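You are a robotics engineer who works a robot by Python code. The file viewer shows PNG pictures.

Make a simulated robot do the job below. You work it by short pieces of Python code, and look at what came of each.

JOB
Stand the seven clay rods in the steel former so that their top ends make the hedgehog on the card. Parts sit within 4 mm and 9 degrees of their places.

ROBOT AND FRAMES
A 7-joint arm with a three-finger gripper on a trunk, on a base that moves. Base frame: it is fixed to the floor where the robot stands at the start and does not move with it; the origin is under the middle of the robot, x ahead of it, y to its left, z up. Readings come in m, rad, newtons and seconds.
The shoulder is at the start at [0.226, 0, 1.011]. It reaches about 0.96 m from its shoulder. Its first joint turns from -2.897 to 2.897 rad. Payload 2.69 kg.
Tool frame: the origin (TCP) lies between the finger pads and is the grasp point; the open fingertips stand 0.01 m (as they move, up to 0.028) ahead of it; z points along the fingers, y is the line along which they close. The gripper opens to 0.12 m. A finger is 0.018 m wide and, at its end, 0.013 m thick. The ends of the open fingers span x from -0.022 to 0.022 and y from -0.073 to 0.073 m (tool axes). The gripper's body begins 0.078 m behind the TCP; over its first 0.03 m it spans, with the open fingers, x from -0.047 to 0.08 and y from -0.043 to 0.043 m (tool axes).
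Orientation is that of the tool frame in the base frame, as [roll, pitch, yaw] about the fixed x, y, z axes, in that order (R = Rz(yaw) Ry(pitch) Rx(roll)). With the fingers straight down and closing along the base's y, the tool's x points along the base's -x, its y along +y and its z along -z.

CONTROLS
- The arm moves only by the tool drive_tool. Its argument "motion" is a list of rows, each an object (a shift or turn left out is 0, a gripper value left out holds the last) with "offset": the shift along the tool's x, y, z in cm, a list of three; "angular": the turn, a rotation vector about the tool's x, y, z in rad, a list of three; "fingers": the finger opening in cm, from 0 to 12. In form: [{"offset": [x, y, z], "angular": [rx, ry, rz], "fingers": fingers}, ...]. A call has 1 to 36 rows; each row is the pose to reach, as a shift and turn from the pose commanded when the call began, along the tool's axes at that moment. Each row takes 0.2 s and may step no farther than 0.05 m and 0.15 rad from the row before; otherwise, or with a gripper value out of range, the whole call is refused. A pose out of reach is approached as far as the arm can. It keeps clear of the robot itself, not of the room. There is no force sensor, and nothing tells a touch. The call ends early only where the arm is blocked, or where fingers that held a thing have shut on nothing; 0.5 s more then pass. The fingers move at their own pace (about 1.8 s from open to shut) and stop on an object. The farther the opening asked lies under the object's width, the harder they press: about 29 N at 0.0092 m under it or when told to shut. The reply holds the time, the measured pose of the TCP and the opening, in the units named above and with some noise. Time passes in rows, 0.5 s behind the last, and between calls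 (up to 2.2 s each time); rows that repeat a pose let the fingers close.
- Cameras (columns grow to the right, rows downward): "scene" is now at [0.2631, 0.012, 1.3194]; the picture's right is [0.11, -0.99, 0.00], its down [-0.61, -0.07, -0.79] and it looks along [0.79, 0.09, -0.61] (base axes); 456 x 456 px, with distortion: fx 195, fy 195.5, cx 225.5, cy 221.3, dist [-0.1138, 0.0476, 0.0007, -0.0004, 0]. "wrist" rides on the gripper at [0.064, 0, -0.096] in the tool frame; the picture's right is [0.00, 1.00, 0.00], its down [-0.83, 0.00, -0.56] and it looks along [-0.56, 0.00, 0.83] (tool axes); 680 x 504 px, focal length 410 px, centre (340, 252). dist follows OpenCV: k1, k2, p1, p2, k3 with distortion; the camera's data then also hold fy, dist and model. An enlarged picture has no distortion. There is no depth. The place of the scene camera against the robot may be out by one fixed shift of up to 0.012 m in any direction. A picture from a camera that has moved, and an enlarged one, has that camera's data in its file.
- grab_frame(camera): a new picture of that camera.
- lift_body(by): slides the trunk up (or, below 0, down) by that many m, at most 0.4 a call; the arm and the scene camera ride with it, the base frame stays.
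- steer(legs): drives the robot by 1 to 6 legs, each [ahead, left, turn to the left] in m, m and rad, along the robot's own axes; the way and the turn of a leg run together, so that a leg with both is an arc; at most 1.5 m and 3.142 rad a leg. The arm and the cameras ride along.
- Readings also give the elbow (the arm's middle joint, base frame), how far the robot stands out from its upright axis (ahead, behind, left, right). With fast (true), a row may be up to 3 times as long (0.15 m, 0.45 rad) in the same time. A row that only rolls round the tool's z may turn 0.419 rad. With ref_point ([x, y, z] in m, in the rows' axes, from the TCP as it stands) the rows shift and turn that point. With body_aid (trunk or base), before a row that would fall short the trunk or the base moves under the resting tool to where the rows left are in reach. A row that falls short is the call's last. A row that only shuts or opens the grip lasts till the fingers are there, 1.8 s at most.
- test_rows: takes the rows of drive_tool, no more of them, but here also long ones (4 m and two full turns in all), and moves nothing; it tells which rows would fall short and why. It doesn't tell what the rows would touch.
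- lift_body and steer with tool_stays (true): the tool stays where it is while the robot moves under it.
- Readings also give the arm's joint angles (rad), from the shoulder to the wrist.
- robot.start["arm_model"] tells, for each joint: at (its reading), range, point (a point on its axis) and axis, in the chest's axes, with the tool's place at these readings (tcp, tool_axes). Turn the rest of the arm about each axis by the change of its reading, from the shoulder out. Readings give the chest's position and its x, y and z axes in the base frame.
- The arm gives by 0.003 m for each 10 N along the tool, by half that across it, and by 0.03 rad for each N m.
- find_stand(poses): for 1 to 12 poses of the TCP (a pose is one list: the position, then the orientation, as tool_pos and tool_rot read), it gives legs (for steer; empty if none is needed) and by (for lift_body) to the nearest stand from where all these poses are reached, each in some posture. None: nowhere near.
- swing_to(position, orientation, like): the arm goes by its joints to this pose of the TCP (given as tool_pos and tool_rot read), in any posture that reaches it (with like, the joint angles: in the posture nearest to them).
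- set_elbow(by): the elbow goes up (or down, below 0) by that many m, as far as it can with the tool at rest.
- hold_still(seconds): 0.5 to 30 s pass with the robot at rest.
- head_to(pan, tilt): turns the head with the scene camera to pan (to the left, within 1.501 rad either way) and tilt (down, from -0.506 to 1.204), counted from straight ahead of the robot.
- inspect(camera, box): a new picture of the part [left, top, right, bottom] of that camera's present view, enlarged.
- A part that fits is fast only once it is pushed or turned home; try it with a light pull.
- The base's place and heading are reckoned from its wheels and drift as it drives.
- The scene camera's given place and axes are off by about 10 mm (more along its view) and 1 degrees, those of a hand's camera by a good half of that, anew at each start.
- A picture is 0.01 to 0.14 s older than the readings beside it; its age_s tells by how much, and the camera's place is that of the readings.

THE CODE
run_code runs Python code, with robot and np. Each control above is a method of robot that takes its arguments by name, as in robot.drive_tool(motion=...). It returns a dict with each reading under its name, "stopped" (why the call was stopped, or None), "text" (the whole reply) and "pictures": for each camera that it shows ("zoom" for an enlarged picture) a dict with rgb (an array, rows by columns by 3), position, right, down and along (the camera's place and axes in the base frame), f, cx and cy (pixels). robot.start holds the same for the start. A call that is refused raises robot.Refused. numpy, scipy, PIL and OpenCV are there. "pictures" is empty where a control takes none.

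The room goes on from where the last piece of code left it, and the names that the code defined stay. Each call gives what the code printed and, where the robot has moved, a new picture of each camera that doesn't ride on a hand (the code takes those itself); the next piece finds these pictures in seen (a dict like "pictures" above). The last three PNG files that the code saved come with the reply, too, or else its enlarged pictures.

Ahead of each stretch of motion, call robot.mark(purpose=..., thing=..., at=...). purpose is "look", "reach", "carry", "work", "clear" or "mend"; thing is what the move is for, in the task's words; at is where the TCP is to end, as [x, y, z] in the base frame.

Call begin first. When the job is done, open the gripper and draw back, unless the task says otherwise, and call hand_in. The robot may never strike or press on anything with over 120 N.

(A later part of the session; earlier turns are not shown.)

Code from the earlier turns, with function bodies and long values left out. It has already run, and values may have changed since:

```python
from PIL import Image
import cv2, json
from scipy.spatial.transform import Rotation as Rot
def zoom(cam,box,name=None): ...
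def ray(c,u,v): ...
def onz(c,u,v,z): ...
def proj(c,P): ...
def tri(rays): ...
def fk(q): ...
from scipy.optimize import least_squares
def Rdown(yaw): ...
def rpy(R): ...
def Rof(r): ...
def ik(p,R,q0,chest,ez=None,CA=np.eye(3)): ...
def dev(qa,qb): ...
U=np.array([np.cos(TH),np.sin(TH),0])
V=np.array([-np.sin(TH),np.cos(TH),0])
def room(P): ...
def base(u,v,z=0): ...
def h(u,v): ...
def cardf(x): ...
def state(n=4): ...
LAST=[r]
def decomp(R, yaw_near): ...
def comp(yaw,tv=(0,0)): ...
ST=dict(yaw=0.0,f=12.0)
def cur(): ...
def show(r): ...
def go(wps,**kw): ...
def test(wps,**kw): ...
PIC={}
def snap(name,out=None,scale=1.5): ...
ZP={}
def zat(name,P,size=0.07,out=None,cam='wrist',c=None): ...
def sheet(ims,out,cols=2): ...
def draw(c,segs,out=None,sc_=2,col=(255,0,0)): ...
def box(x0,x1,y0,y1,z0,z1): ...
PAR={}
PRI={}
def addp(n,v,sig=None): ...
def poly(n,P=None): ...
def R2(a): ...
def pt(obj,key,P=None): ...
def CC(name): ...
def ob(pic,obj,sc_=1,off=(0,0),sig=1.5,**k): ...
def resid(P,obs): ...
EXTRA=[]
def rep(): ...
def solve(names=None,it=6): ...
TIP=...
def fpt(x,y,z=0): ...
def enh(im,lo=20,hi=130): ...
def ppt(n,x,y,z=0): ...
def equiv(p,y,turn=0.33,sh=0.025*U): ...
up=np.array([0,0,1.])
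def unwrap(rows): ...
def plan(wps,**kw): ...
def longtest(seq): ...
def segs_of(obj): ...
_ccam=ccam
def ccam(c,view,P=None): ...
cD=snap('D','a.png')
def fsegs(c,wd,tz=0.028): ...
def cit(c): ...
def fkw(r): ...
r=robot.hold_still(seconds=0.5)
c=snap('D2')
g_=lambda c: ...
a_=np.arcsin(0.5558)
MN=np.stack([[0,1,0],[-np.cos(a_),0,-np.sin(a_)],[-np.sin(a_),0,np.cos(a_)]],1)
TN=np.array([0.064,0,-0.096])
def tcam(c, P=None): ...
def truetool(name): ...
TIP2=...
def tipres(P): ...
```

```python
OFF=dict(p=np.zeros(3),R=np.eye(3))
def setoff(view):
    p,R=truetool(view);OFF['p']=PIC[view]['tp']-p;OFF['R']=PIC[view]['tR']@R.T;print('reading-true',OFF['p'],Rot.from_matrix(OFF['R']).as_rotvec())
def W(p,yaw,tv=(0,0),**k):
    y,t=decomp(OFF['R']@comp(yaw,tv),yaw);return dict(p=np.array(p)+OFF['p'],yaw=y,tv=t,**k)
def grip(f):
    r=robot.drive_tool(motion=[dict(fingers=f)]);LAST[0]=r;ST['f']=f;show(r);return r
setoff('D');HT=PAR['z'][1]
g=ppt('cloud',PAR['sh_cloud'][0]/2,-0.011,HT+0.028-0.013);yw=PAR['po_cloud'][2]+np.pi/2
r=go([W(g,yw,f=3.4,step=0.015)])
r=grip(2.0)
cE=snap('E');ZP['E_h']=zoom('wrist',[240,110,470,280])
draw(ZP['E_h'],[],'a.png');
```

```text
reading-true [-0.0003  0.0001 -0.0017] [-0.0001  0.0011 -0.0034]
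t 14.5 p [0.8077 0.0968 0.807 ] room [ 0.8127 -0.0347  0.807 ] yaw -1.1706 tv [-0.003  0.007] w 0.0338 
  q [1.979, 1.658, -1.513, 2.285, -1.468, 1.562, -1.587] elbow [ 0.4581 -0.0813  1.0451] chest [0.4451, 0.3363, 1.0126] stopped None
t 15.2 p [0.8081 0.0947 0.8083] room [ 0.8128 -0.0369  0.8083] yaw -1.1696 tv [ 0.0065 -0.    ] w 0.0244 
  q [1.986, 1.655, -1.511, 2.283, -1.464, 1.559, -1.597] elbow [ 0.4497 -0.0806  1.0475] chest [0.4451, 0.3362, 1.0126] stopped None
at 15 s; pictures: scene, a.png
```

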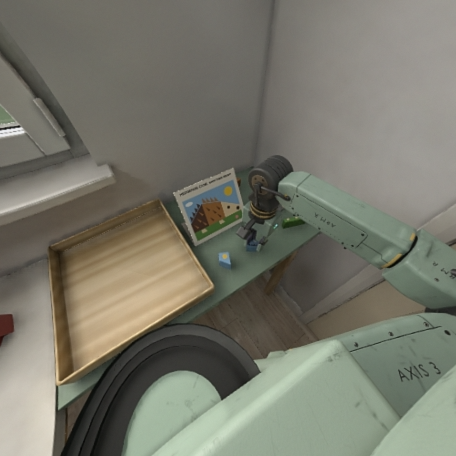

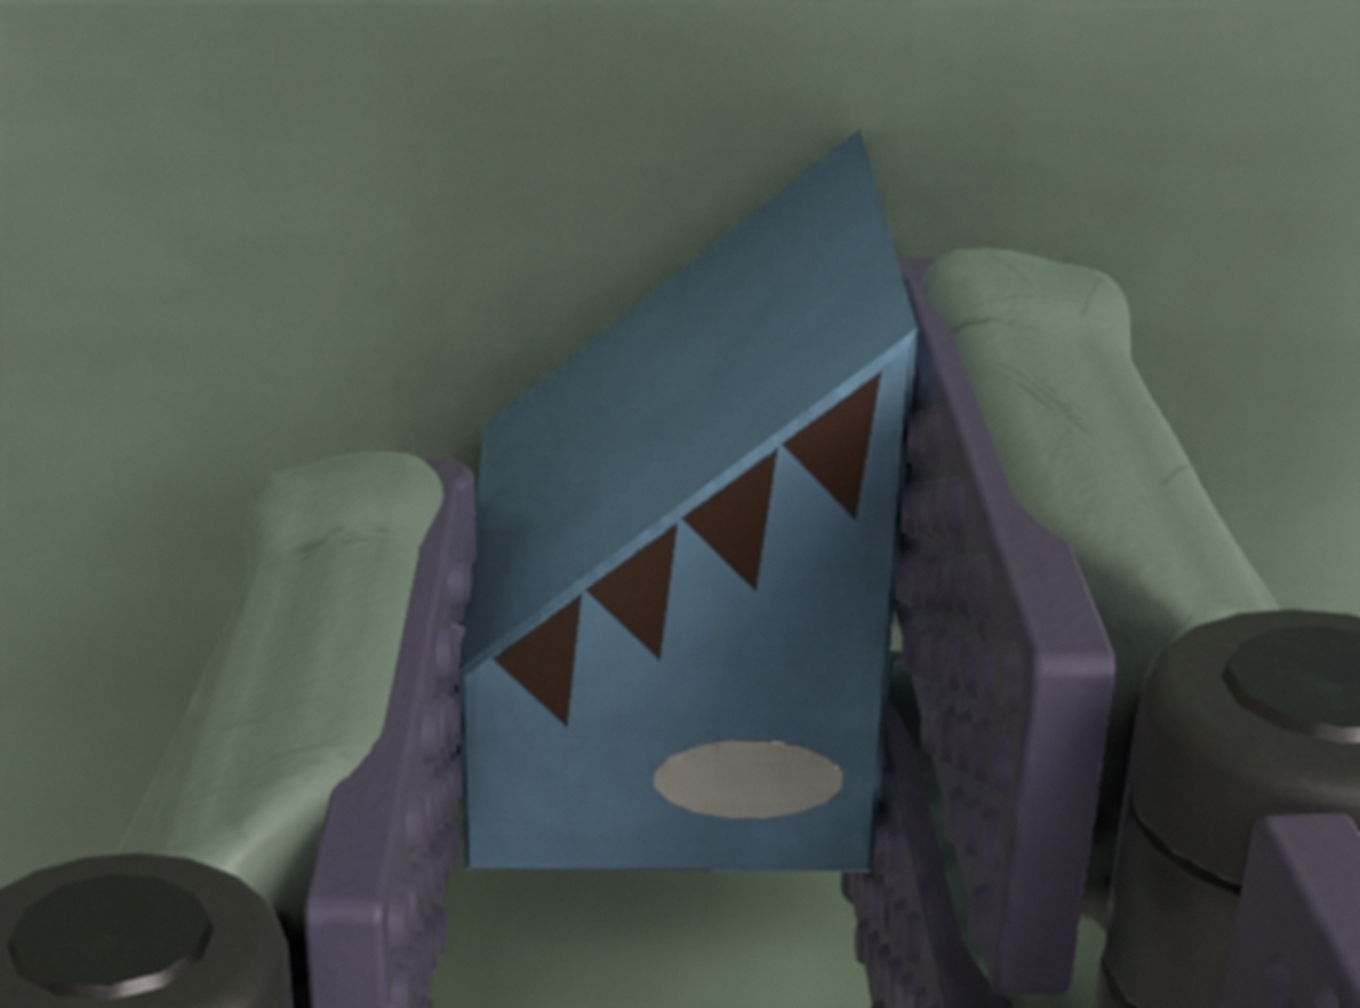

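```python
def lp(n,key): return np.r_[poly(n)['ABCD'.index(key[1])],HT if key[0]=='t' else 0]
HELD={}
def fitheld(pic,n,sgn,sc_=2,rot0=None,**k):
    # sgn=+1: piece x along +tool y ; -1: along -tool y
    R0=np.array([[0,sgn,0],[sgn,0,0],[0,0,-1.]]) if rot0 is None else rot0
    c=tcam(ZP[pic]);L=np.array([lp(n,key) for key in k]);uv=(np.array(list(k.values()))+0.5)/sc_-0.5
    def f(x): return np.r_[(proj(c,L@(Rot.from_rotvec(x[3:]).as_matrix()@R0).T+x[:3])-uv).ravel(),x[3:]/[0.02,0.15,0.02]]
    o=least_squares(f,np.r_[-R0@L.mean(0)+[0,0,0.03],0,0,0],x_scale=0.01)
    HELD.update(n=n,t=o.x[:3],R=Rot.from_rotvec(o.x[3:]).as_matrix()@R0)
    print('held',n,o.x,'res',o.fun[:-3].round(1));print(' top corners',[(HELD['R']@lp(n,'t'+c_)+HELD['t']).round(4).tolist() for c_ in 'ABCD'])
fitheld('E_h','cloud',-1,tA=(917,327),tB=(462,668),tC=(466,868),tD=(871,873),bA=(860,129),bB=(484,428))
def hsegs():
    n=HELD['n'];P_=lambda k:HELD['R']@lp(n,k)+HELD['t']
    return [np.array([P_(k+c) for c in 'ABCDA']) for k in 'tb']+[np.array([P_('t'+c),P_('b'+c)]) for c in 'ABCD']
def toolfor(x,y,z,ynear,th=0):
    # tool pose that puts the held piece's origin at former (x,y), bottom z over the floor
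    Rw=Rot.from_euler('z',PAR['po_former'][2]+th).as_matrix();Rt=Rw@HELD['R'].T
    y_,tv=decomp(Rt,ynear);return fpt(x,y,z)-Rt@HELD['t'],y_,tv
LOG=[];CH=[np.zeros(3),np.eye(3)]
def drive(rows,**kw):
    r=robot.drive_tool(motion=rows,**kw);LAST[0]=r
    CH[0]=CH[0]+CH[1]@np.array(rows[-1].get('offset',[0,0,0]))/100;CH[1]=CH[1]@Rot.from_rotvec(rows[-1].get('angular',[0,0,0])).as_matrix()
    LOG.append((CH[0].copy(),CH[1].copy(),r));return r
LOG.append((CH[0].copy(),CH[1].copy(),LAST[0]))
def go(wps,**kw):
    rows,Y=plan(wps,**kw);assert len(rows)<=36,len(rows)
    t=robot.test_rows(motion=rows)['text'];assert 'every row' in t,t
    r=drive(rows);ST['yaw']=Y[-1][3];ST['f']=Y[-1][6];show(r);p,y,tv,_=cur();print('  err mm',((p-Y[-1][:3])*1000).round(1),'rot',np.r_[tv-Y[-1][4:6],y-Y[-1][3]],len(rows),'rows');return r
def grip(f):
    r=drive([dict(fingers=f)]);ST['f']=f;show(r);return r
p,y,tv=toolfor(-0.042+0.004,0.032-0.004,0.025,-6.0);print(room(p),y,tv)
p0,y0,_,_=cur()
wp=[dict(p=p0+0.025*up,yaw=y0-0.06),dict(p=base(0.822,-0.06,0.858),yaw=y0-1.0),dict(p=base(0.88,-0.135,0.862),yaw=y+1.6),W(p,y,tv)]
print(len(plan(wp,rstep=0.147)[0]))
robot.mark(purpose='carry',thing='sky rod with the cloud',at=toolfor(-0.0416,0.0316,0,-6)[0].tolist())
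r=go(wp,rstep=0.147)
cF=snap('F','a.png');ZP['F_h']=zoom('wrist',[240,110,470,280]);zat('F_former',fpt(0,0,0.018),0.125,c=cF)
draw(tcam(ZP['F_h']),hsegs(),'b.png');draw(CC('F_former'),[],'c.png');
```

```text
held cloud [-0.0116  0.0122  0.0492  0.004  -0.0155 -0.0003] res [ 0.5  0.5 -1.9  0.5 -0.8 -0.2  2.2 -1.6 -0.1  1.4  0.2 -0.8]
 top corners [[0.0229, 0.0123, 0.015], [0.0025, -0.0122, 0.0146], [-0.011, -0.0122, 0.0144], [-0.011, 0.0124, 0.0145]]
[ 0.9433 -0.1689  0.8408] -5.996418233773102 [-0.0005  0.016 ]
35
t 22.7 p [ 0.9572 -0.0131  0.8388] room [ 0.9426 -0.1673  0.8388] yaw -6.0016 tv [-0.0054  0.013 ] w 0.0244 
  q [1.58, 1.911, -1.744, 1.602, -1.237, 1.412, 2.901] elbow [ 0.5974 -0.0909  1.1241] chest [0.4452, 0.3362, 1.0128] stopped None
  err mm [-0.7  1.3 -0.3] rot [-0.0048 -0.0041 -0.0018] 35 rows
at 23 s; pictures: scene, a.png, b.png, c.png
```

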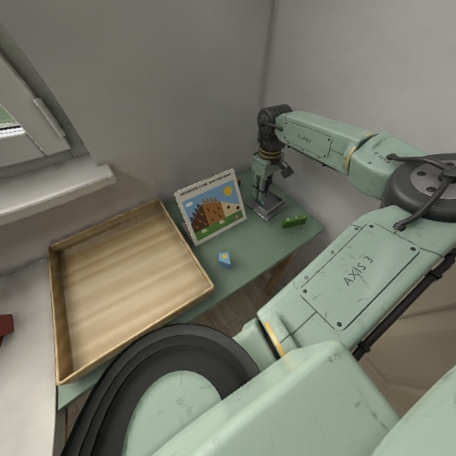

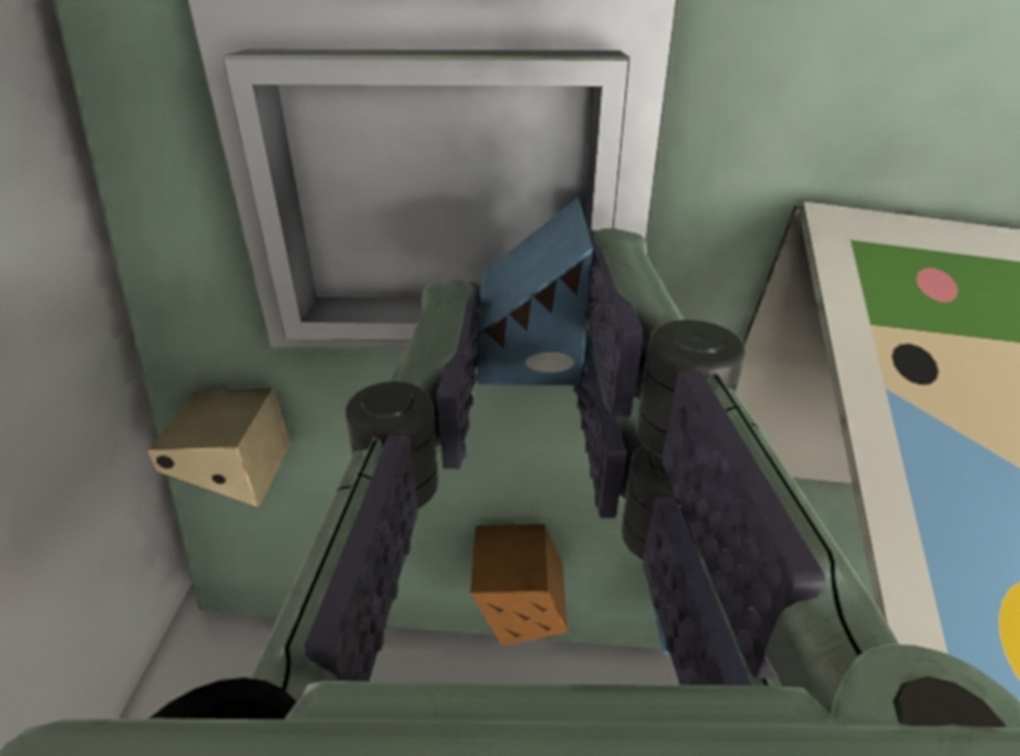

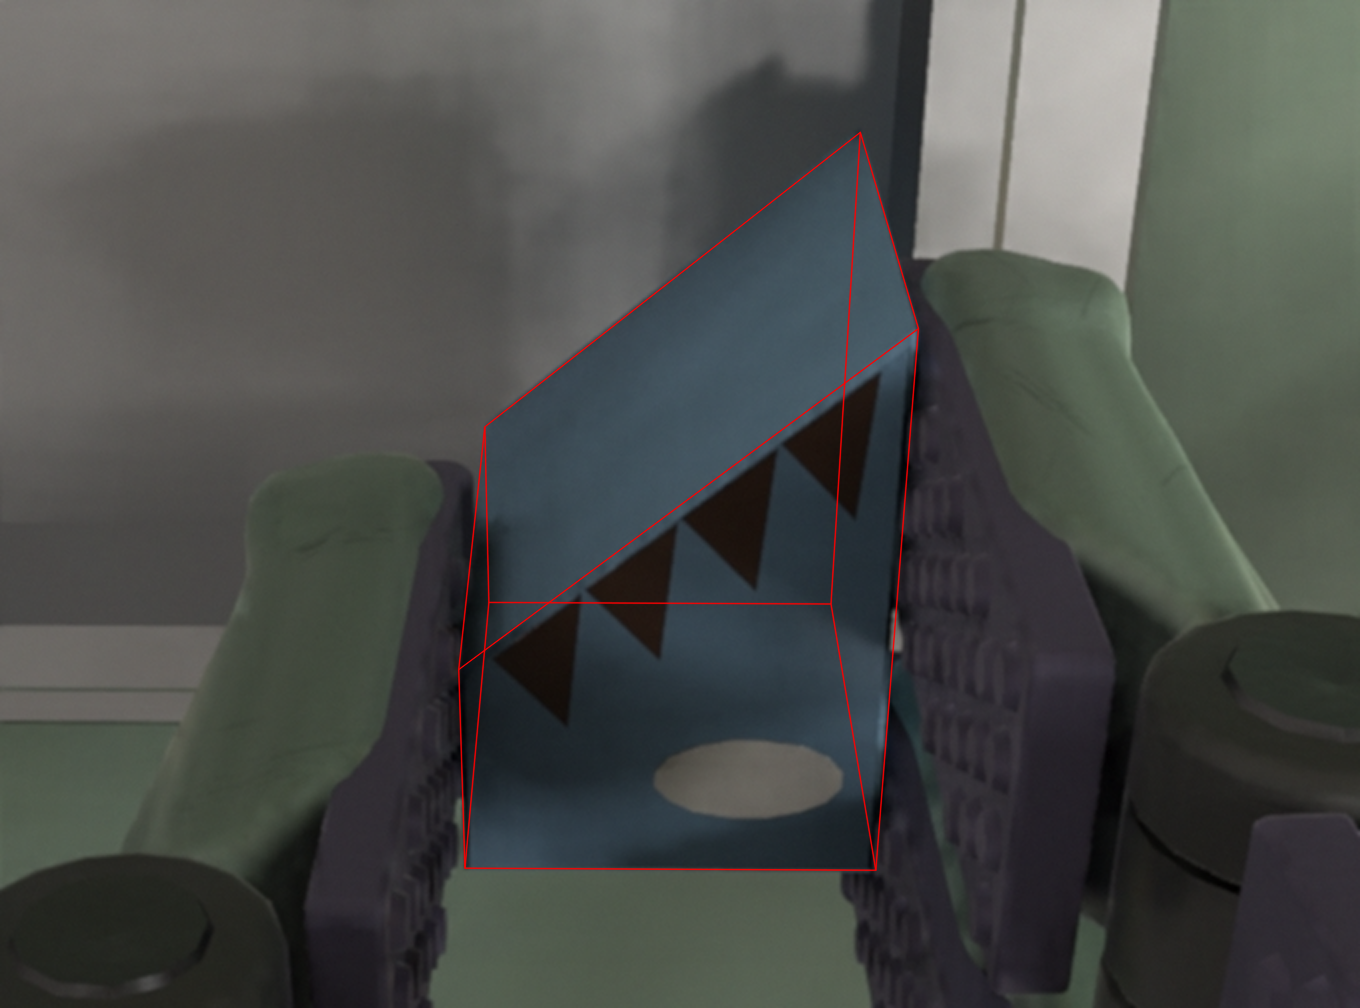

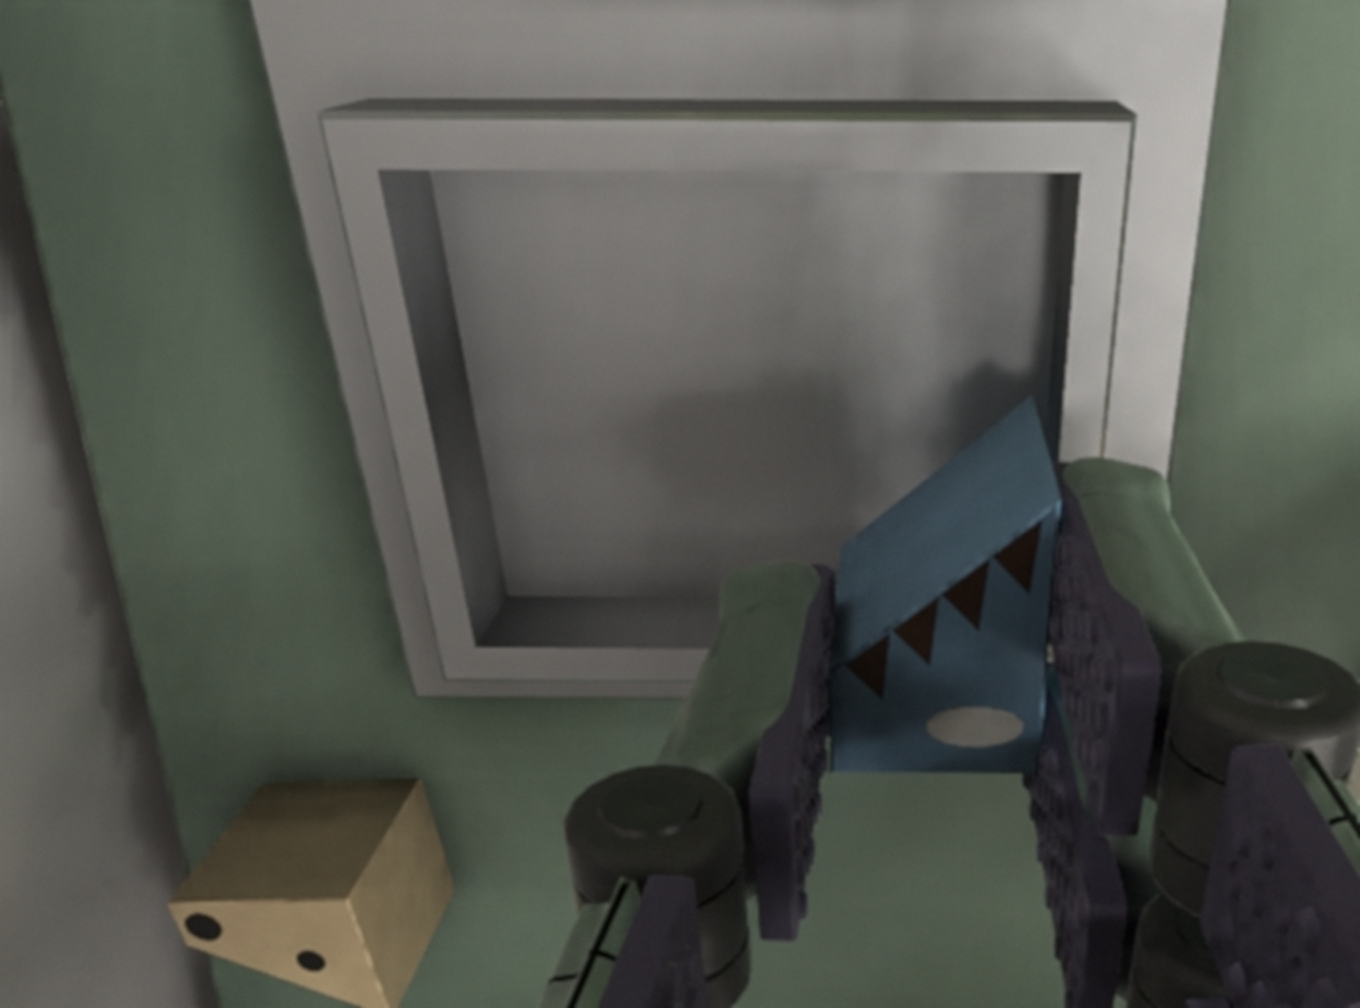

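```python
ob('F_former','former',2,sig=1,itFR=(379,170),itFL=(1081,173),itBR=(476,646),otFR=(319,115),otFL=(1136,118),otBR=(443,680),ptBR=(416,696),ibBR=(506,596),obFR=(367,98),obFL=(1117,102))
ob('F_former','tan',2,sig=1,tA=(350,899),tB=(168,903),tC=(186,947),bA=(418,778),bB=(264,785),bD=(454,887))
PRI['v_F']=(np.zeros(6),np.array([.001]*3+[.003]*3))
solve();print(PAR['wc'],PAR['z'],PAR['fs'],PAR['v_F'],room(fpt(0,0)),PAR['po_former'])
HT=PAR['z'][1]
PLACED=[]
def corners(x0,x1,y0,y1,z0,z1): return np.array([(x,y,z) for x in(x0,x1) for y in(y0,y1) for z in(z0,z1)])
def hullmask(m,c,Pts,val=1):
    uv=np.clip(proj(c,Pts),-5000,5000);cv2.fillConvexPoly(m,cv2.convexHull(uv.round().astype(np.int32)),val)
def handmask(c,wd):
    m=np.zeros(c['rgb'].shape[:2],np.uint8);t=tcam(c);a=wd/2
    for x0,x1,sg in [(-.009,.009,-1),(-.022,.022,1)]:
        hullmask(m,t,corners(x0-.001,x1+.001,sg*(a-.001),sg*(a+.016),-.015,.029))
        hullmask(m,t,np.r_[corners(x0-.003,x1+.004,sg*a,sg*(a+.022),-.028,-.004),corners(x0,x1,sg*.012,sg*.04,-.075,-.07)])
    hullmask(m,t,corners(-.04,.034,-.05,.05,-.08,-.077))
    return m
def gradim(c):
    lab=cv2.GaussianBlur(c['rgb'].astype(np.float32),(0,0),0.9);return cv2.Sobel(lab,-1,1,0)/8,cv2.Sobel(lab,-1,0,1)/8
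def samp(G,uv,nrm):
    mx,my=uv[...,0].astype(np.float32),uv[...,1].astype(np.float32)
    gx=cv2.remap(G[0],mx,my,cv2.INTER_CUBIC);gy=cv2.remap(G[1],mx,my,cv2.INTER_CUBIC)
    return np.linalg.norm(gx*nrm[:,None,0:1]+gy*nrm[:,None,1:2],axis=2)
def edgefit(c,projf,A,B,x0,sig,mask,coarse=14,n=24):
    # projf(x,pts)->uv ; A,B edge ends
    ts=np.linspace(0.06,0.94,n);Pts=np.concatenate([a+np.outer(ts,b-a) for a,b in zip(A,B)]);Dr=np.repeat([(b-a)/np.linalg.norm(b-a) for a,b in zip(A,B)],n,0);eid=np.repeat(np.arange(len(A)),n)
    G=gradim(c);x=np.array(x0,float);Hh,Ww=mask.shape
    uv=projf(x,Pts);tg=projf(x,Pts+1e-4*Dr)-uv;tg/=np.linalg.norm(tg,axis=1)[:,None];nrm=np.stack([-tg[:,1],tg[:,0]],1)
    ok=(uv[:,0]>6)&(uv[:,0]<Ww-7)&(uv[:,1]>6)&(uv[:,1]<Hh-7);ok[ok]=mask[uv[ok,1].astype(int),uv[ok,0].astype(int)]==0
    Pts,uv,nrm,eid=Pts[ok],uv[ok],nrm[ok],eid[ok]
    sh=np.array([(i,j) for i in range(-coarse,coarse+1) for j in range(-coarse,coarse+1)],float)
    S=np.sqrt(samp(G,uv[:,None]+sh[None],nrm)).mean(0).reshape(2*coarse+1,-1);S=cv2.GaussianBlur(S,(0,0),0.8);s0=sh[S.argmax()]
    for it,rg in enumerate((3.5,3,2,2)):
        uv=projf(x,Pts)+(s0 if it==0 else 0);ds=np.arange(-rg,rg+.01,.125)
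        g=samp(G,uv[:,None]+ds[None,:,None]*nrm[:,None],nrm);k=g.argmax(1);good=(k>0)&(k<len(ds)-1)&(g.max(1)>1.5);tgt=uv+ds[k][:,None]*nrm
        f=lambda x:np.r_[(((projf(x,Pts)-tgt)*nrm).sum(1))[good]/1.5,(x-x0)/sig]
        o=least_squares(f,x,x_scale=np.array(sig),loss='soft_l1',f_scale=0.6);x=o.x
    e=o.fun[:good.sum()]*1.5
    return x,dict(n=int(good.sum()),of=len(good),rms=round(float(np.sqrt((e**2).mean())),2),shift=s0.tolist(),per=np.bincount(eid[good],minlength=len(A)).tolist())
def look(view,out='a.png',held=True):
    c=snap(view);z=zat(view+'_former',fpt(0,0,0.02),0.105,c=c);addp('v_'+view,np.zeros(6),[.001]*3+[.003]*3)
    m=handmask(z,LAST[0]['gripper_width']);cc=CC(view+'_former')
    if held: hullmask(m,tcam(z),np.concatenate(hsegs()))
    for o_ in PLACED:
        T_=np.array([pt(o_,'t'+k) for k in 'ABCD']);hullmask(m,cc,np.r_[T_,T_-0.017*up])
    m=cv2.dilate(m,np.ones((17,17),np.uint8))
    cs=('FL','FR','BR','BL');A=[pt('former',k+cs[i]) for k in('it','ot','pt') for i in range(4)];B=[pt('former',k+cs[i-1]) for k in('it','ot','pt') for i in range(4)]
    x,info=edgefit(z,lambda x,P_:proj(_ccam(z,view,{'wc':PAR['wc'],'v_'+view:x}),P_),A,B,np.zeros(6),np.array([.003]*3+[.004]*3),m)
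    PAR['v_'+view]=x;print('view',x,info);setoff(view)
    im=CC(view+'_former');im['rgb']=draw(im,segs_of('former'),sc_=2)
    if held:
        p,R=truetool(view);f=PAR['po_former'];Rf=Rot.from_euler('z',f[2]).as_matrix();n=HELD['n']
        print(' bottom corners in former mm',[((Rf.T@(p+R@(HELD['R']@lp(n,'b'+k)+HELD['t'])-fpt(0,0)))*1000).round(2).tolist() for k in 'ABCD'],'rot',Rot.from_matrix(Rf.T@R@HELD['R']).as_rotvec())
        for sg in hsegs(): cv2.polylines(im['rgb'],[np.round(((proj(tcam(z),sg)+.5)*2-.5)*16).astype(np.int32)],False,(255,255,0),1,cv2.LINE_AA,4)
    for o_ in PLACED: cv2.polylines(im['rgb'],[np.round(((proj(CC(view+'_former'),segs_of(o_)[0])+.5)*2-.5)*16).astype(np.int32)],False,(0,255,255),1,cv2.LINE_AA,4)
    if out: Image.fromarray(im['rgb']).save(out)
look('F2')
zat('F_orange',ppt('orange',.014,.015,.02),0.07,c=cF);ZP['F_corner']=zoom('wrist',[40,340,220,480]);ZP['F_card']=zoom('wrist',[470,110,680,340])
sheet([draw(CC('F_orange'),segs_of('orange'),sc_=1),draw(CC('F_corner'),[[base(1.163,-0.318,0.7),base(1.163,-0.318,1.0)]],sc_=1),ZP['F_card']],'b.png')
```

```text
rms 0.6031828084837465 3
  out ('F_former', 'former', 'obFR') [2.6313 0.7682]
[-0.0038 -0.0005 -0.0119  0.0007 -0.0057 -0.0083] [0.7601 0.0347] [0.0842 0.0641 0.006  0.0135 0.007  0.0179] [-0.0006 -0.0007 -0.0003 -0.0016  0.0002  0.0001] [ 0.9299 -0.1954  0.7672] [ 0.9492 -0.0428 -1.2818]
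view [-0.0005  0.0003 -0.0007  0.0015 -0.0007 -0.002 ] {'n': 125, 'of': 172, 'rms': 0.8, 'shift': [3.0, 1.0], 'per': [11, 21, 8, 0, 12, 17, 24, 4, 0, 0, 24, 4]}
reading-true [-0.0005  0.0008 -0.0024] [ 0.0038 -0.0032 -0.007 ]
 bottom corners in former mm [[-37.29, -6.78, 24.68], [-12.74, 13.59, 24.84], [-12.74, 27.09, 24.8], [-37.29, 27.09, 24.6]] rot [-0.0026 -0.0084  0.    ]
at 23 s; pictures: a.png, b.png
```

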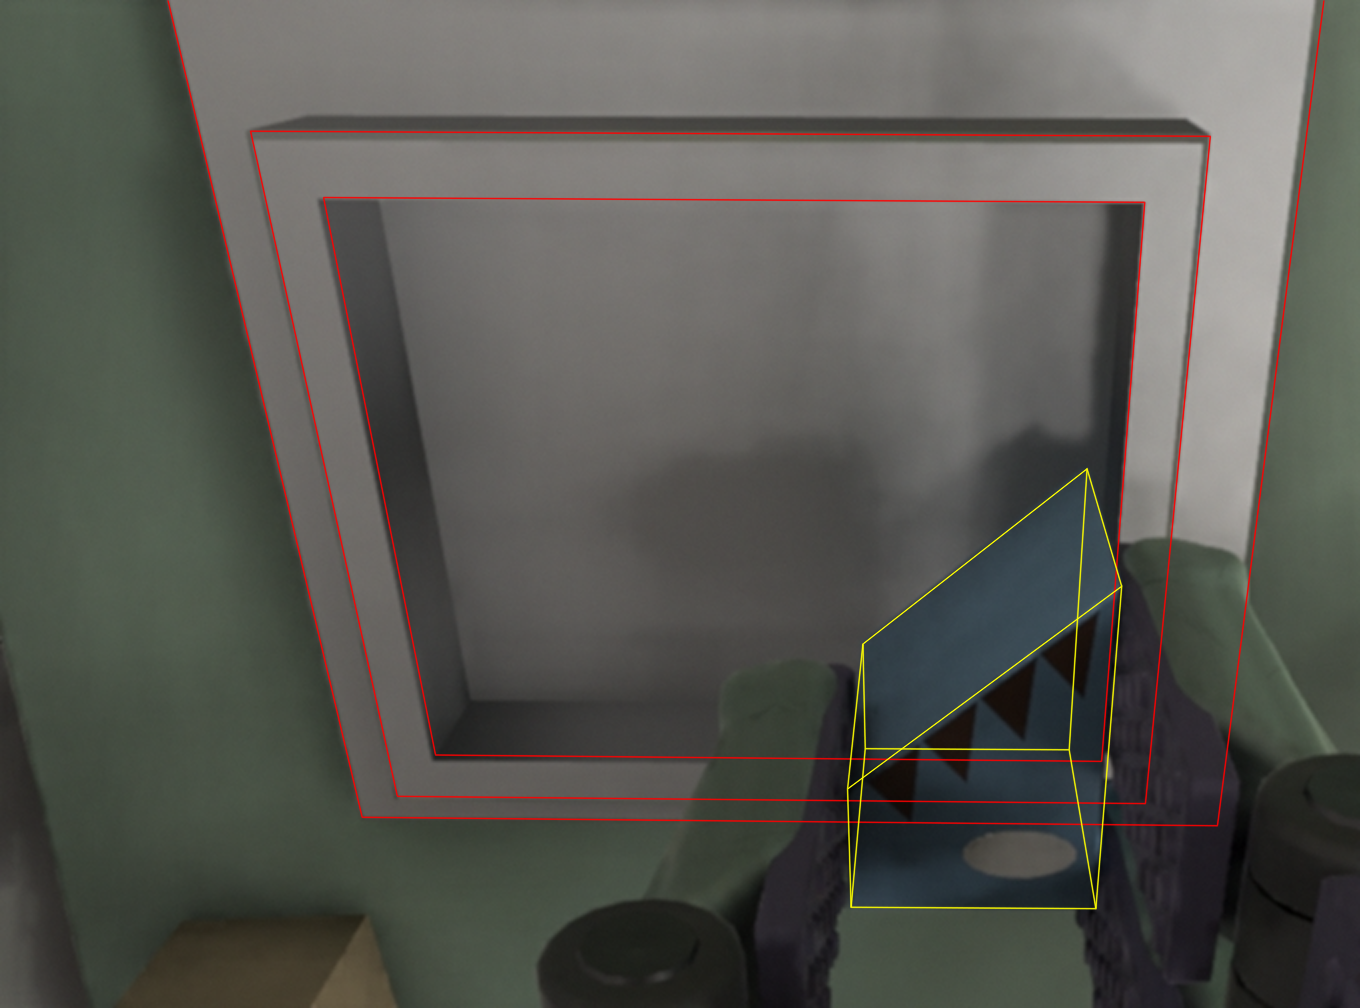

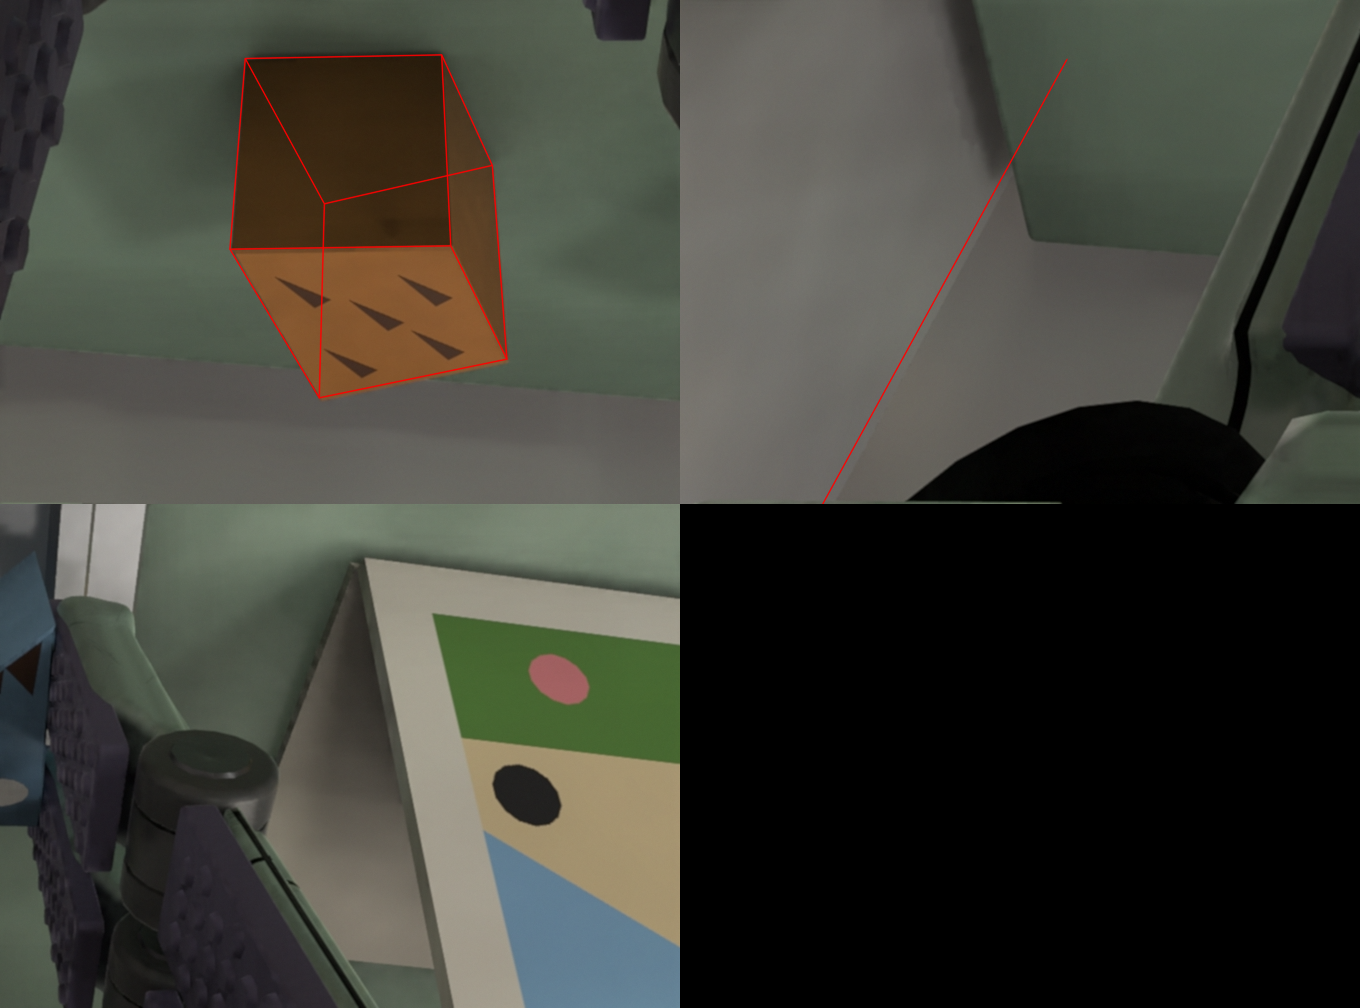

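```python
def former_edges(campos):
    f=PAR['po_former'];l=R2(-f[2])@(campos[:2]-f[:2]);a,b,t,fl=PAR['fs'][:4];A=[];B=[]
    for c0,c1,d,e in [('FL','FR',-l[1],b/2),('FR','BR',l[0],a/2),('BR','BL',l[1],b/2),('BL','FL',-l[0],a/2)]:
        ks=['it']+(['ot'] if d<e+t else ['ob'])+(['pt'] if d<e+t+fl else [])
        if 'pt' in ks and (e+t-d)/(campos[2]-0.785)*0.018>fl-0.002: ks.remove('pt')
        for k in ks: A.append(pt('former',k+c0));B.append(pt('former',k+c1))
    return A,B
def inF(P): f=PAR['po_former'];return Rot.from_euler('z',-f[2]).apply(np.array(P)-fpt(0,0))
def look(view,out='a.png',held=True,size=0.105):
    c=snap(view);z=zat(view+'_former',fpt(0,0,0.022),size,c=c);addp('v_'+view,np.zeros(6),[.001]*3+[.003]*3)
    m=handmask(z,LAST[0]['gripper_width']);cc=CC(view+'_former')
    if held: hullmask(m,tcam(z),np.concatenate(hsegs()))
    for o_ in PLACED:
        T_=np.array([pt(o_,'t'+k) for k in 'ABCD']);hullmask(m,cc,np.r_[T_,T_-0.015*up])
    m=cv2.dilate(m,np.ones((13,13),np.uint8))
    A,B=former_edges(cc['position'])
    x,info=edgefit(z,lambda x,P_:proj(_ccam(z,view,{'wc':PAR['wc'],'v_'+view:x}),P_),A,B,np.zeros(6),np.array([.002]*3+[.002]*3),m)
    PAR['v_'+view]=x;print('view',x,info);setoff(view);overlay(view,out,held)
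def overlay(view,out='a.png',held=True):
    z=ZP[view+'_former'];im=draw(CC(view+'_former'),segs_of('former'),sc_=2)
    if held:
        p,R=truetool(view);f=PAR['po_former'];Rf=Rot.from_euler('z',f[2]).as_matrix();n=HELD['n']
        print(' bottom corners in former mm',[(inF(p+R@(HELD['R']@lp(n,'b'+k)+HELD['t']))*1000).round(2).tolist() for k in 'ABCD'],'rot',Rot.from_matrix(Rf.T@R@HELD['R']).as_rotvec())
        for sg in hsegs(): cv2.polylines(im,[np.round(((proj(tcam(z),sg)+.5)*2-.5)*16).astype(np.int32)],False,(255,255,0),1,cv2.LINE_AA,4)
    for o_ in PLACED: cv2.polylines(im,[np.round(((proj(CC(view+'_former'),segs_of(o_)[0])+.5)*2-.5)*16).astype(np.int32)],False,(0,255,255),1,cv2.LINE_AA,4)
    if out: Image.fromarray(im).save(out)
look('F2',None)
r=go([W(*toolfor(-0.0385,0.0283,0.013,-6),step=0.01),W(*toolfor(-0.0402,0.0302,0.002,-6),step=0.008)])
look('G')
```

```text
view [-0.0007  0.0001 -0.001  -0.0002  0.0002 -0.0003] {'n': 125, 'of': 173, 'rms': 0.27, 'shift': [3.0, 2.0], 'per': [21, 24, 0, 24, 24, 0, 4, 4, 12, 12, 0]}
reading-true [-0.0005  0.001  -0.0026] [ 0.0018 -0.002  -0.0059]
 bottom corners in former mm [[-37.24, -6.79, 24.87], [-12.67, 13.55, 25.02], [-12.65, 27.05, 25.01], [-37.21, 27.08, 24.84]] rot [-0.0008 -0.0067 -0.001 ]
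t 23.8 p [ 0.9598 -0.0098  0.8171] room [ 0.9457 -0.1645  0.8171] yaw -5.9976 tv [-0.006   0.0149] w 0.0244 
  q [1.569, 1.885, -1.775, 1.618, -1.265, 1.377, 2.916] elbow [ 0.5977 -0.0945  1.1185] chest [0.4452, 0.3362, 1.0128] stopped None
  err mm [ 0.4 -0.1  1.2] rot [-0.0073  0.0008  0.0029] 4 rows
view [-0.0003  0.0011 -0.0006 -0.0014 -0.0008  0.0002] {'n': 122, 'of': 166, 'rms': 0.26, 'shift': [1.0, -5.0], 'per': [21, 24, 0, 0, 24, 24, 0, 5, 5, 9, 10, 0]}
reading-true [ 0.0002  0.0006 -0.0016] [ 0.0003 -0.0003 -0.0053]
 bottom corners in former mm [[-40.25, -3.96, 2.13], [-15.75, 16.46, 2.26], [-15.78, 29.96, 2.25], [-40.33, 29.91, 2.1]] rot [-0.0009 -0.0058  0.0023]
at 24 s; pictures: scene, a.png
```

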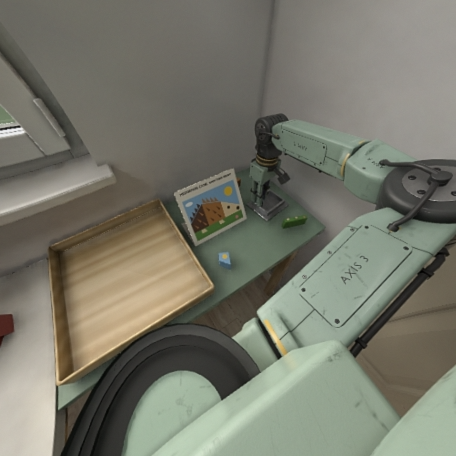

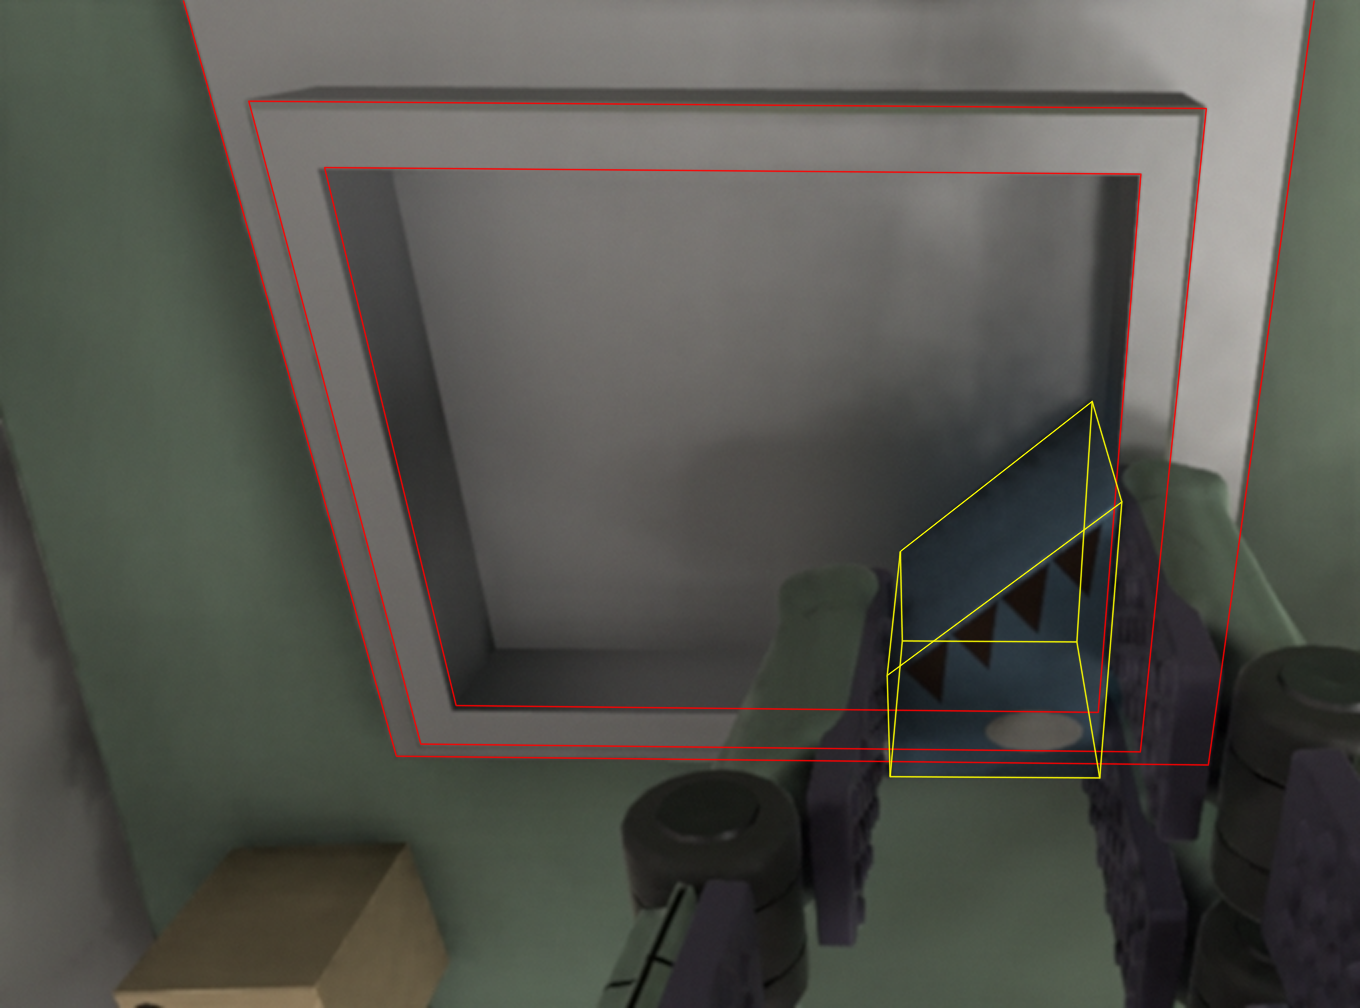

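```python
def setoff(view):
    p,R=truetool(view);print(' true-chain mm',((p-CH[0])*1000).round(2),Rot.from_matrix(R@CH[1].T).as_rotvec(),'| true-reading',((p-PIC[view]['tp'])*1000).round(2),Rot.from_matrix(R@PIC[view]['tR'].T).as_rotvec());CH[0]=p;CH[1]=R
def cur():
    y,tv=decomp(CH[1],ST['yaw']);return CH[0].copy(),y,tv,CH[1].copy()
def W(p,yaw,tv=(0,0),**k): return dict(p=np.array(p),yaw=yaw,tv=tv,**k)
def show(r):
    p,y,tv,R=cur();print('t',r['t'],'room',room(p),'yaw %.3f'%y,'tv',tv,'w',r['gripper_width'],'reading-chain',((np.array(r['tool_pos'])-p)*1000).round(1),Rot.from_matrix(Rof(r)@R.T).as_rotvec(),'\n  q',r['joint angles'],'elbow',room(r['elbow']).round(3),'chest z',r['chest position'][2],'stopped',r['stopped'])
def go(wps,**kw):
    rows,Y=plan(wps,**kw);assert len(rows)<=36,len(rows)
    t=robot.test_rows(motion=rows)['text'];assert 'every row' in t,t
    r=drive(rows);ST['yaw']=Y[-1][3];ST['f']=Y[-1][6];show(r);assert r['stopped'] is None,r['text'];return r
setoff('G')
r=go([W(*toolfor(-0.0421,0.0321,0.0001,-6),step=0.003)])
look('H')
```

```text
true-chain mm [1116.03 -108.99  827.2 ] [ 1.7226  2.6203 -0.0051] | true-reading [-0.23 -0.56  1.57] [-0.0003  0.0003  0.0053]
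t 24.6 room [ 0.9472 -0.1632  0.8166] yaw -5.995 tv [-0.0006  0.016 ] w 0.0244 reading-chain [ 0.   0.1 -0.7] [ 0.0018  0.0031 -0.0031] 
  q [1.56, 1.88, -1.775, 1.607, -1.258, 1.382, 2.916] elbow [ 0.604 -0.097  1.113] chest z 1.0129 stopped None
view [-0.0004  0.0011 -0.0005 -0.0002 -0.0004  0.0006] {'n': 125, 'of': 167, 'rms': 0.22, 'shift': [2.0, -4.0], 'per': [24, 24, 0, 0, 24, 23, 0, 6, 5, 8, 11, 0]}
 true-chain mm [0.23 0.11 1.26] [0.0016 0.0015 0.0016] | true-reading [0.2  0.   1.95] [-0.0001 -0.0016  0.0047]
 bottom corners in former mm [[-42.21, -1.58, 1.41], [-17.69, 18.83, 1.34], [-17.71, 32.32, 1.33], [-42.26, 32.29, 1.38]] rot [-0.001   0.002   0.0016]
at 25 s; pictures: scene, a.png
```

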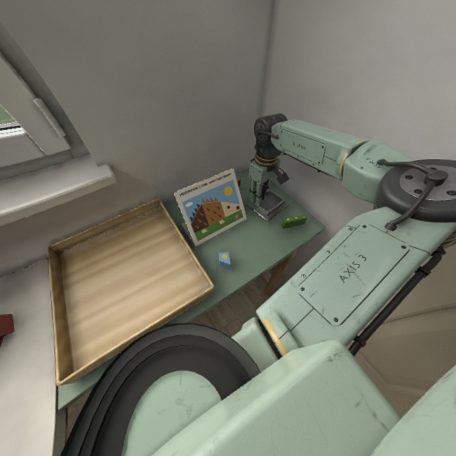

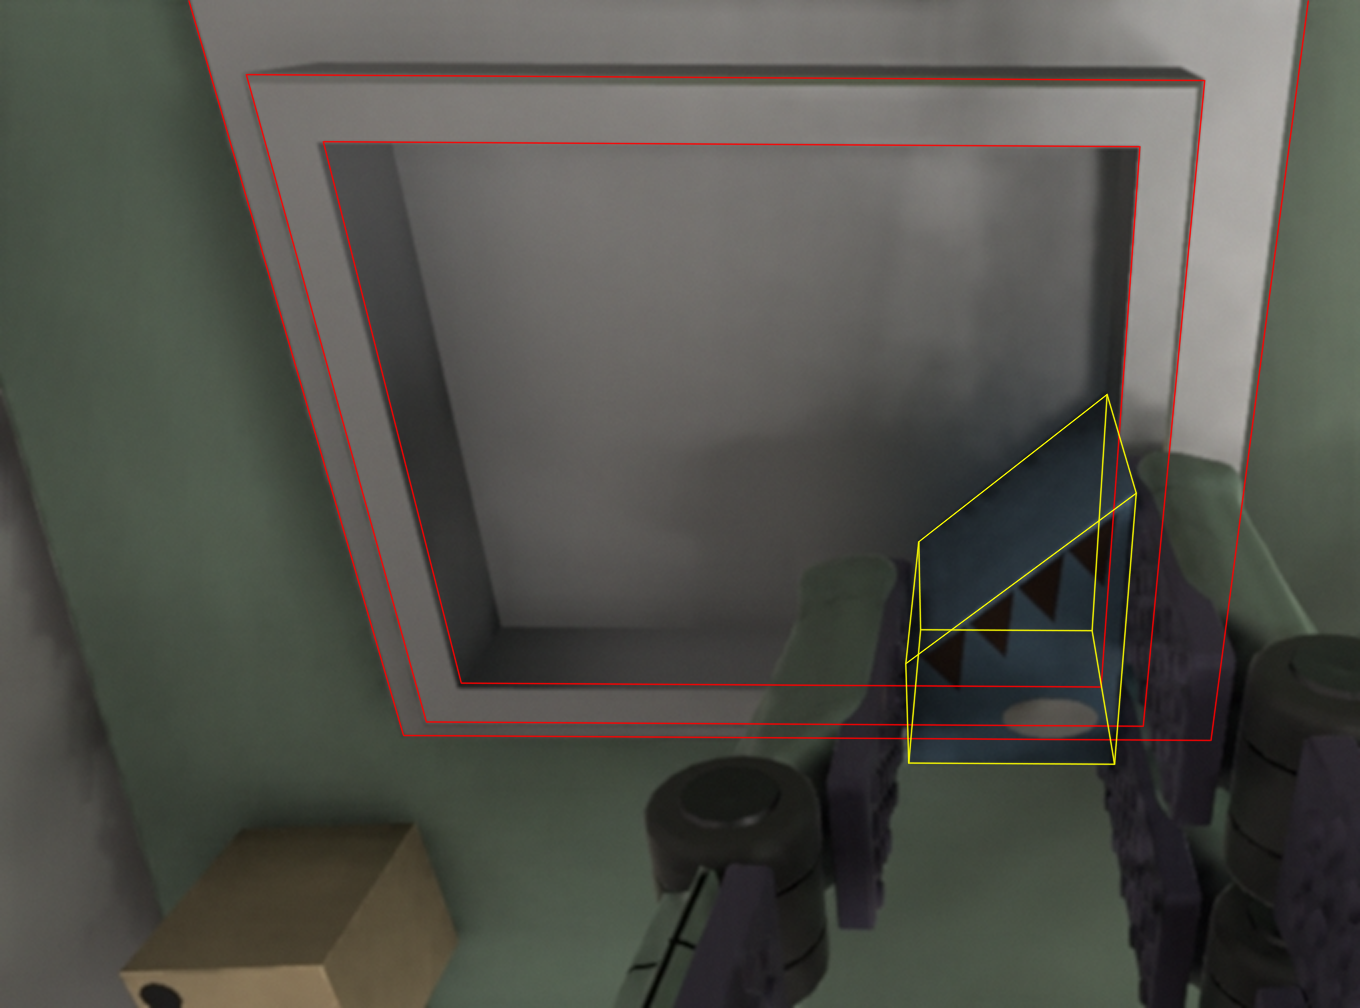

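```python
Ls=[]
for pic,uvs in [('S_f',[h(312,20),h(311,90)]),('A_corner',[(283,388),(299,450)]),('B_corner',[(335,355),(337,370)]),('F_corner',[(330,193),(156,500)])]:
    for uv in uvs:
        p,d=ray(CC(pic),*uv);p=room(p);d=room(d);n_=np.array([-d[1],d[0]])/np.hypot(d[0],d[1]);Ls.append(np.r_[n_,n_@p[:2]])
Ls=np.array(Ls);cw=np.linalg.lstsq(Ls[:,:2],Ls[:,2],rcond=None)[0];print('wall corner',cw,Ls[:,:2]@cw-Ls[:,2])
def handpts(wd):
    a=wd/2;g=lambda x0,x1,y0,y1,z0,z1:np.array([(x,y,z) for x in np.linspace(x0,x1,7) for y in np.linspace(y0,y1,7) for z in np.linspace(z0,z1,13)])
    return dict(body=g(-.047,.047,-.043,.043,-.145,-.078),cam=g(.047,.08,-.015,.015,-.118,-.083),fing=np.r_[g(-.012,.012,-a-.022,-a,-.078,0),g(-.025,.025,a,a+.022,-.078,0),g(-.022,.022,-a-.014,a+.014,0,.028)],
      wrist=np.array([(.06*np.cos(t),.06*np.sin(t),z) for t in np.linspace(0,6.28,24) for z in(-.2,-.27)]))
def clear(p,yaw,tv=(0,0),wd=0.04,**_):
    R=comp(yaw,tv);o={}
    for k,Pn in handpts(wd).items():
        Q=Pn@R.T+p;u,v,z=Q@U,Q@V,Q[:,2]
        a=np.array([0.9195,0.762]);b=np.array([1.008,0.919]);d=b-a;q_=np.stack([u,z],1)-a;t=np.clip(q_@d/(d@d),0,1)
        dc=np.hypot(np.linalg.norm(q_-np.outer(t,d),axis=1),np.maximum(0,np.maximum(-0.09-v,v-0.112)))-0.002
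        o[k]=[round(1000*float(x)) for x in ((v-cw[1]).min(),(cw[0]-0.002-u).min(),dc.min())]
    return o
tvT=-0.112*U[:2];yT=PAR['po_tan'][2]+np.pi/2-2*np.pi;RT=comp(yT,tvT)
gT=ppt('tan',PAR['sh_tan'][0]/2,0.008,HT-0.007)-RT[:,2]*0.021
pre=gT-RT[:,2]*0.027
print(room(gT),room(pre),yT,clear(gT,yT,tvT))
addp('po_cloud#f',np.r_[fpt(-0.042,0.032)[:2],PAR['po_former'][2]]);PLACED.append('cloud#f')
p0,y0,tv0,_=cur()
robot.mark(purpose='clear',thing='sky rod with the cloud',at=(p0+0.025*up).tolist())
grip(3.2)
go([W(p0+0.026*up,y0,tv0,f=3.8,step=0.02)])
look('I',held=False)
```

```text
wall corner [ 1.1634 -0.3157] [ 0.0005  0.      0.0001 -0.0003 -0.      0.0001 -0.0009  0.0005]
[ 1.021  -0.2636  0.8087] [ 1.021  -0.2606  0.8355] -5.941513715040122 {'body': [10, 86, 115], 'cam': [32, 184, 156], 'fing': [9, 113, 124], 'wrist': [15, 80, 121]}
t 25.2 room [ 0.9475 -0.1632  0.8179] yaw -5.993 tv [0.001  0.0175] w 0.032 reading-chain [-0.1 -0.2 -3.4] [ 0.0001  0.0016 -0.0027] 
  q [1.56, 1.88, -1.777, 1.607, -1.26, 1.382, 2.915] elbow [ 0.604 -0.097  1.113] chest z 1.0128 stopped None
t 26.2 room [ 0.9475 -0.1632  0.8439] yaw -5.993 tv [0.001  0.0175] w 0.0378 reading-chain [-1.1  0.5 -3.2] [ 0.0001  0.0016 -0.0027] 
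  q [1.567, 1.913, -1.745, 1.599, -1.225, 1.415, 2.904] elbow [ 0.599 -0.091  1.127] chest z 1.0129 stopped None
view [ 0.0025 -0.0004 -0.001  -0.0035 -0.0108 -0.0065] {'n': 148, 'of': 187, 'rms': 0.76, 'shift': [-1.0, 1.0], 'per': [21, 24, 0, 24, 11, 19, 7, 7, 5, 11, 19, 0]}
 true-chain mm [-0.31  1.1  -2.13] [-0.0099 -0.0056 -0.0017] | true-reading [0.8  0.6  1.02] [-0.01   -0.0072  0.001 ]
at 26 s; pictures: scene, a.png
```

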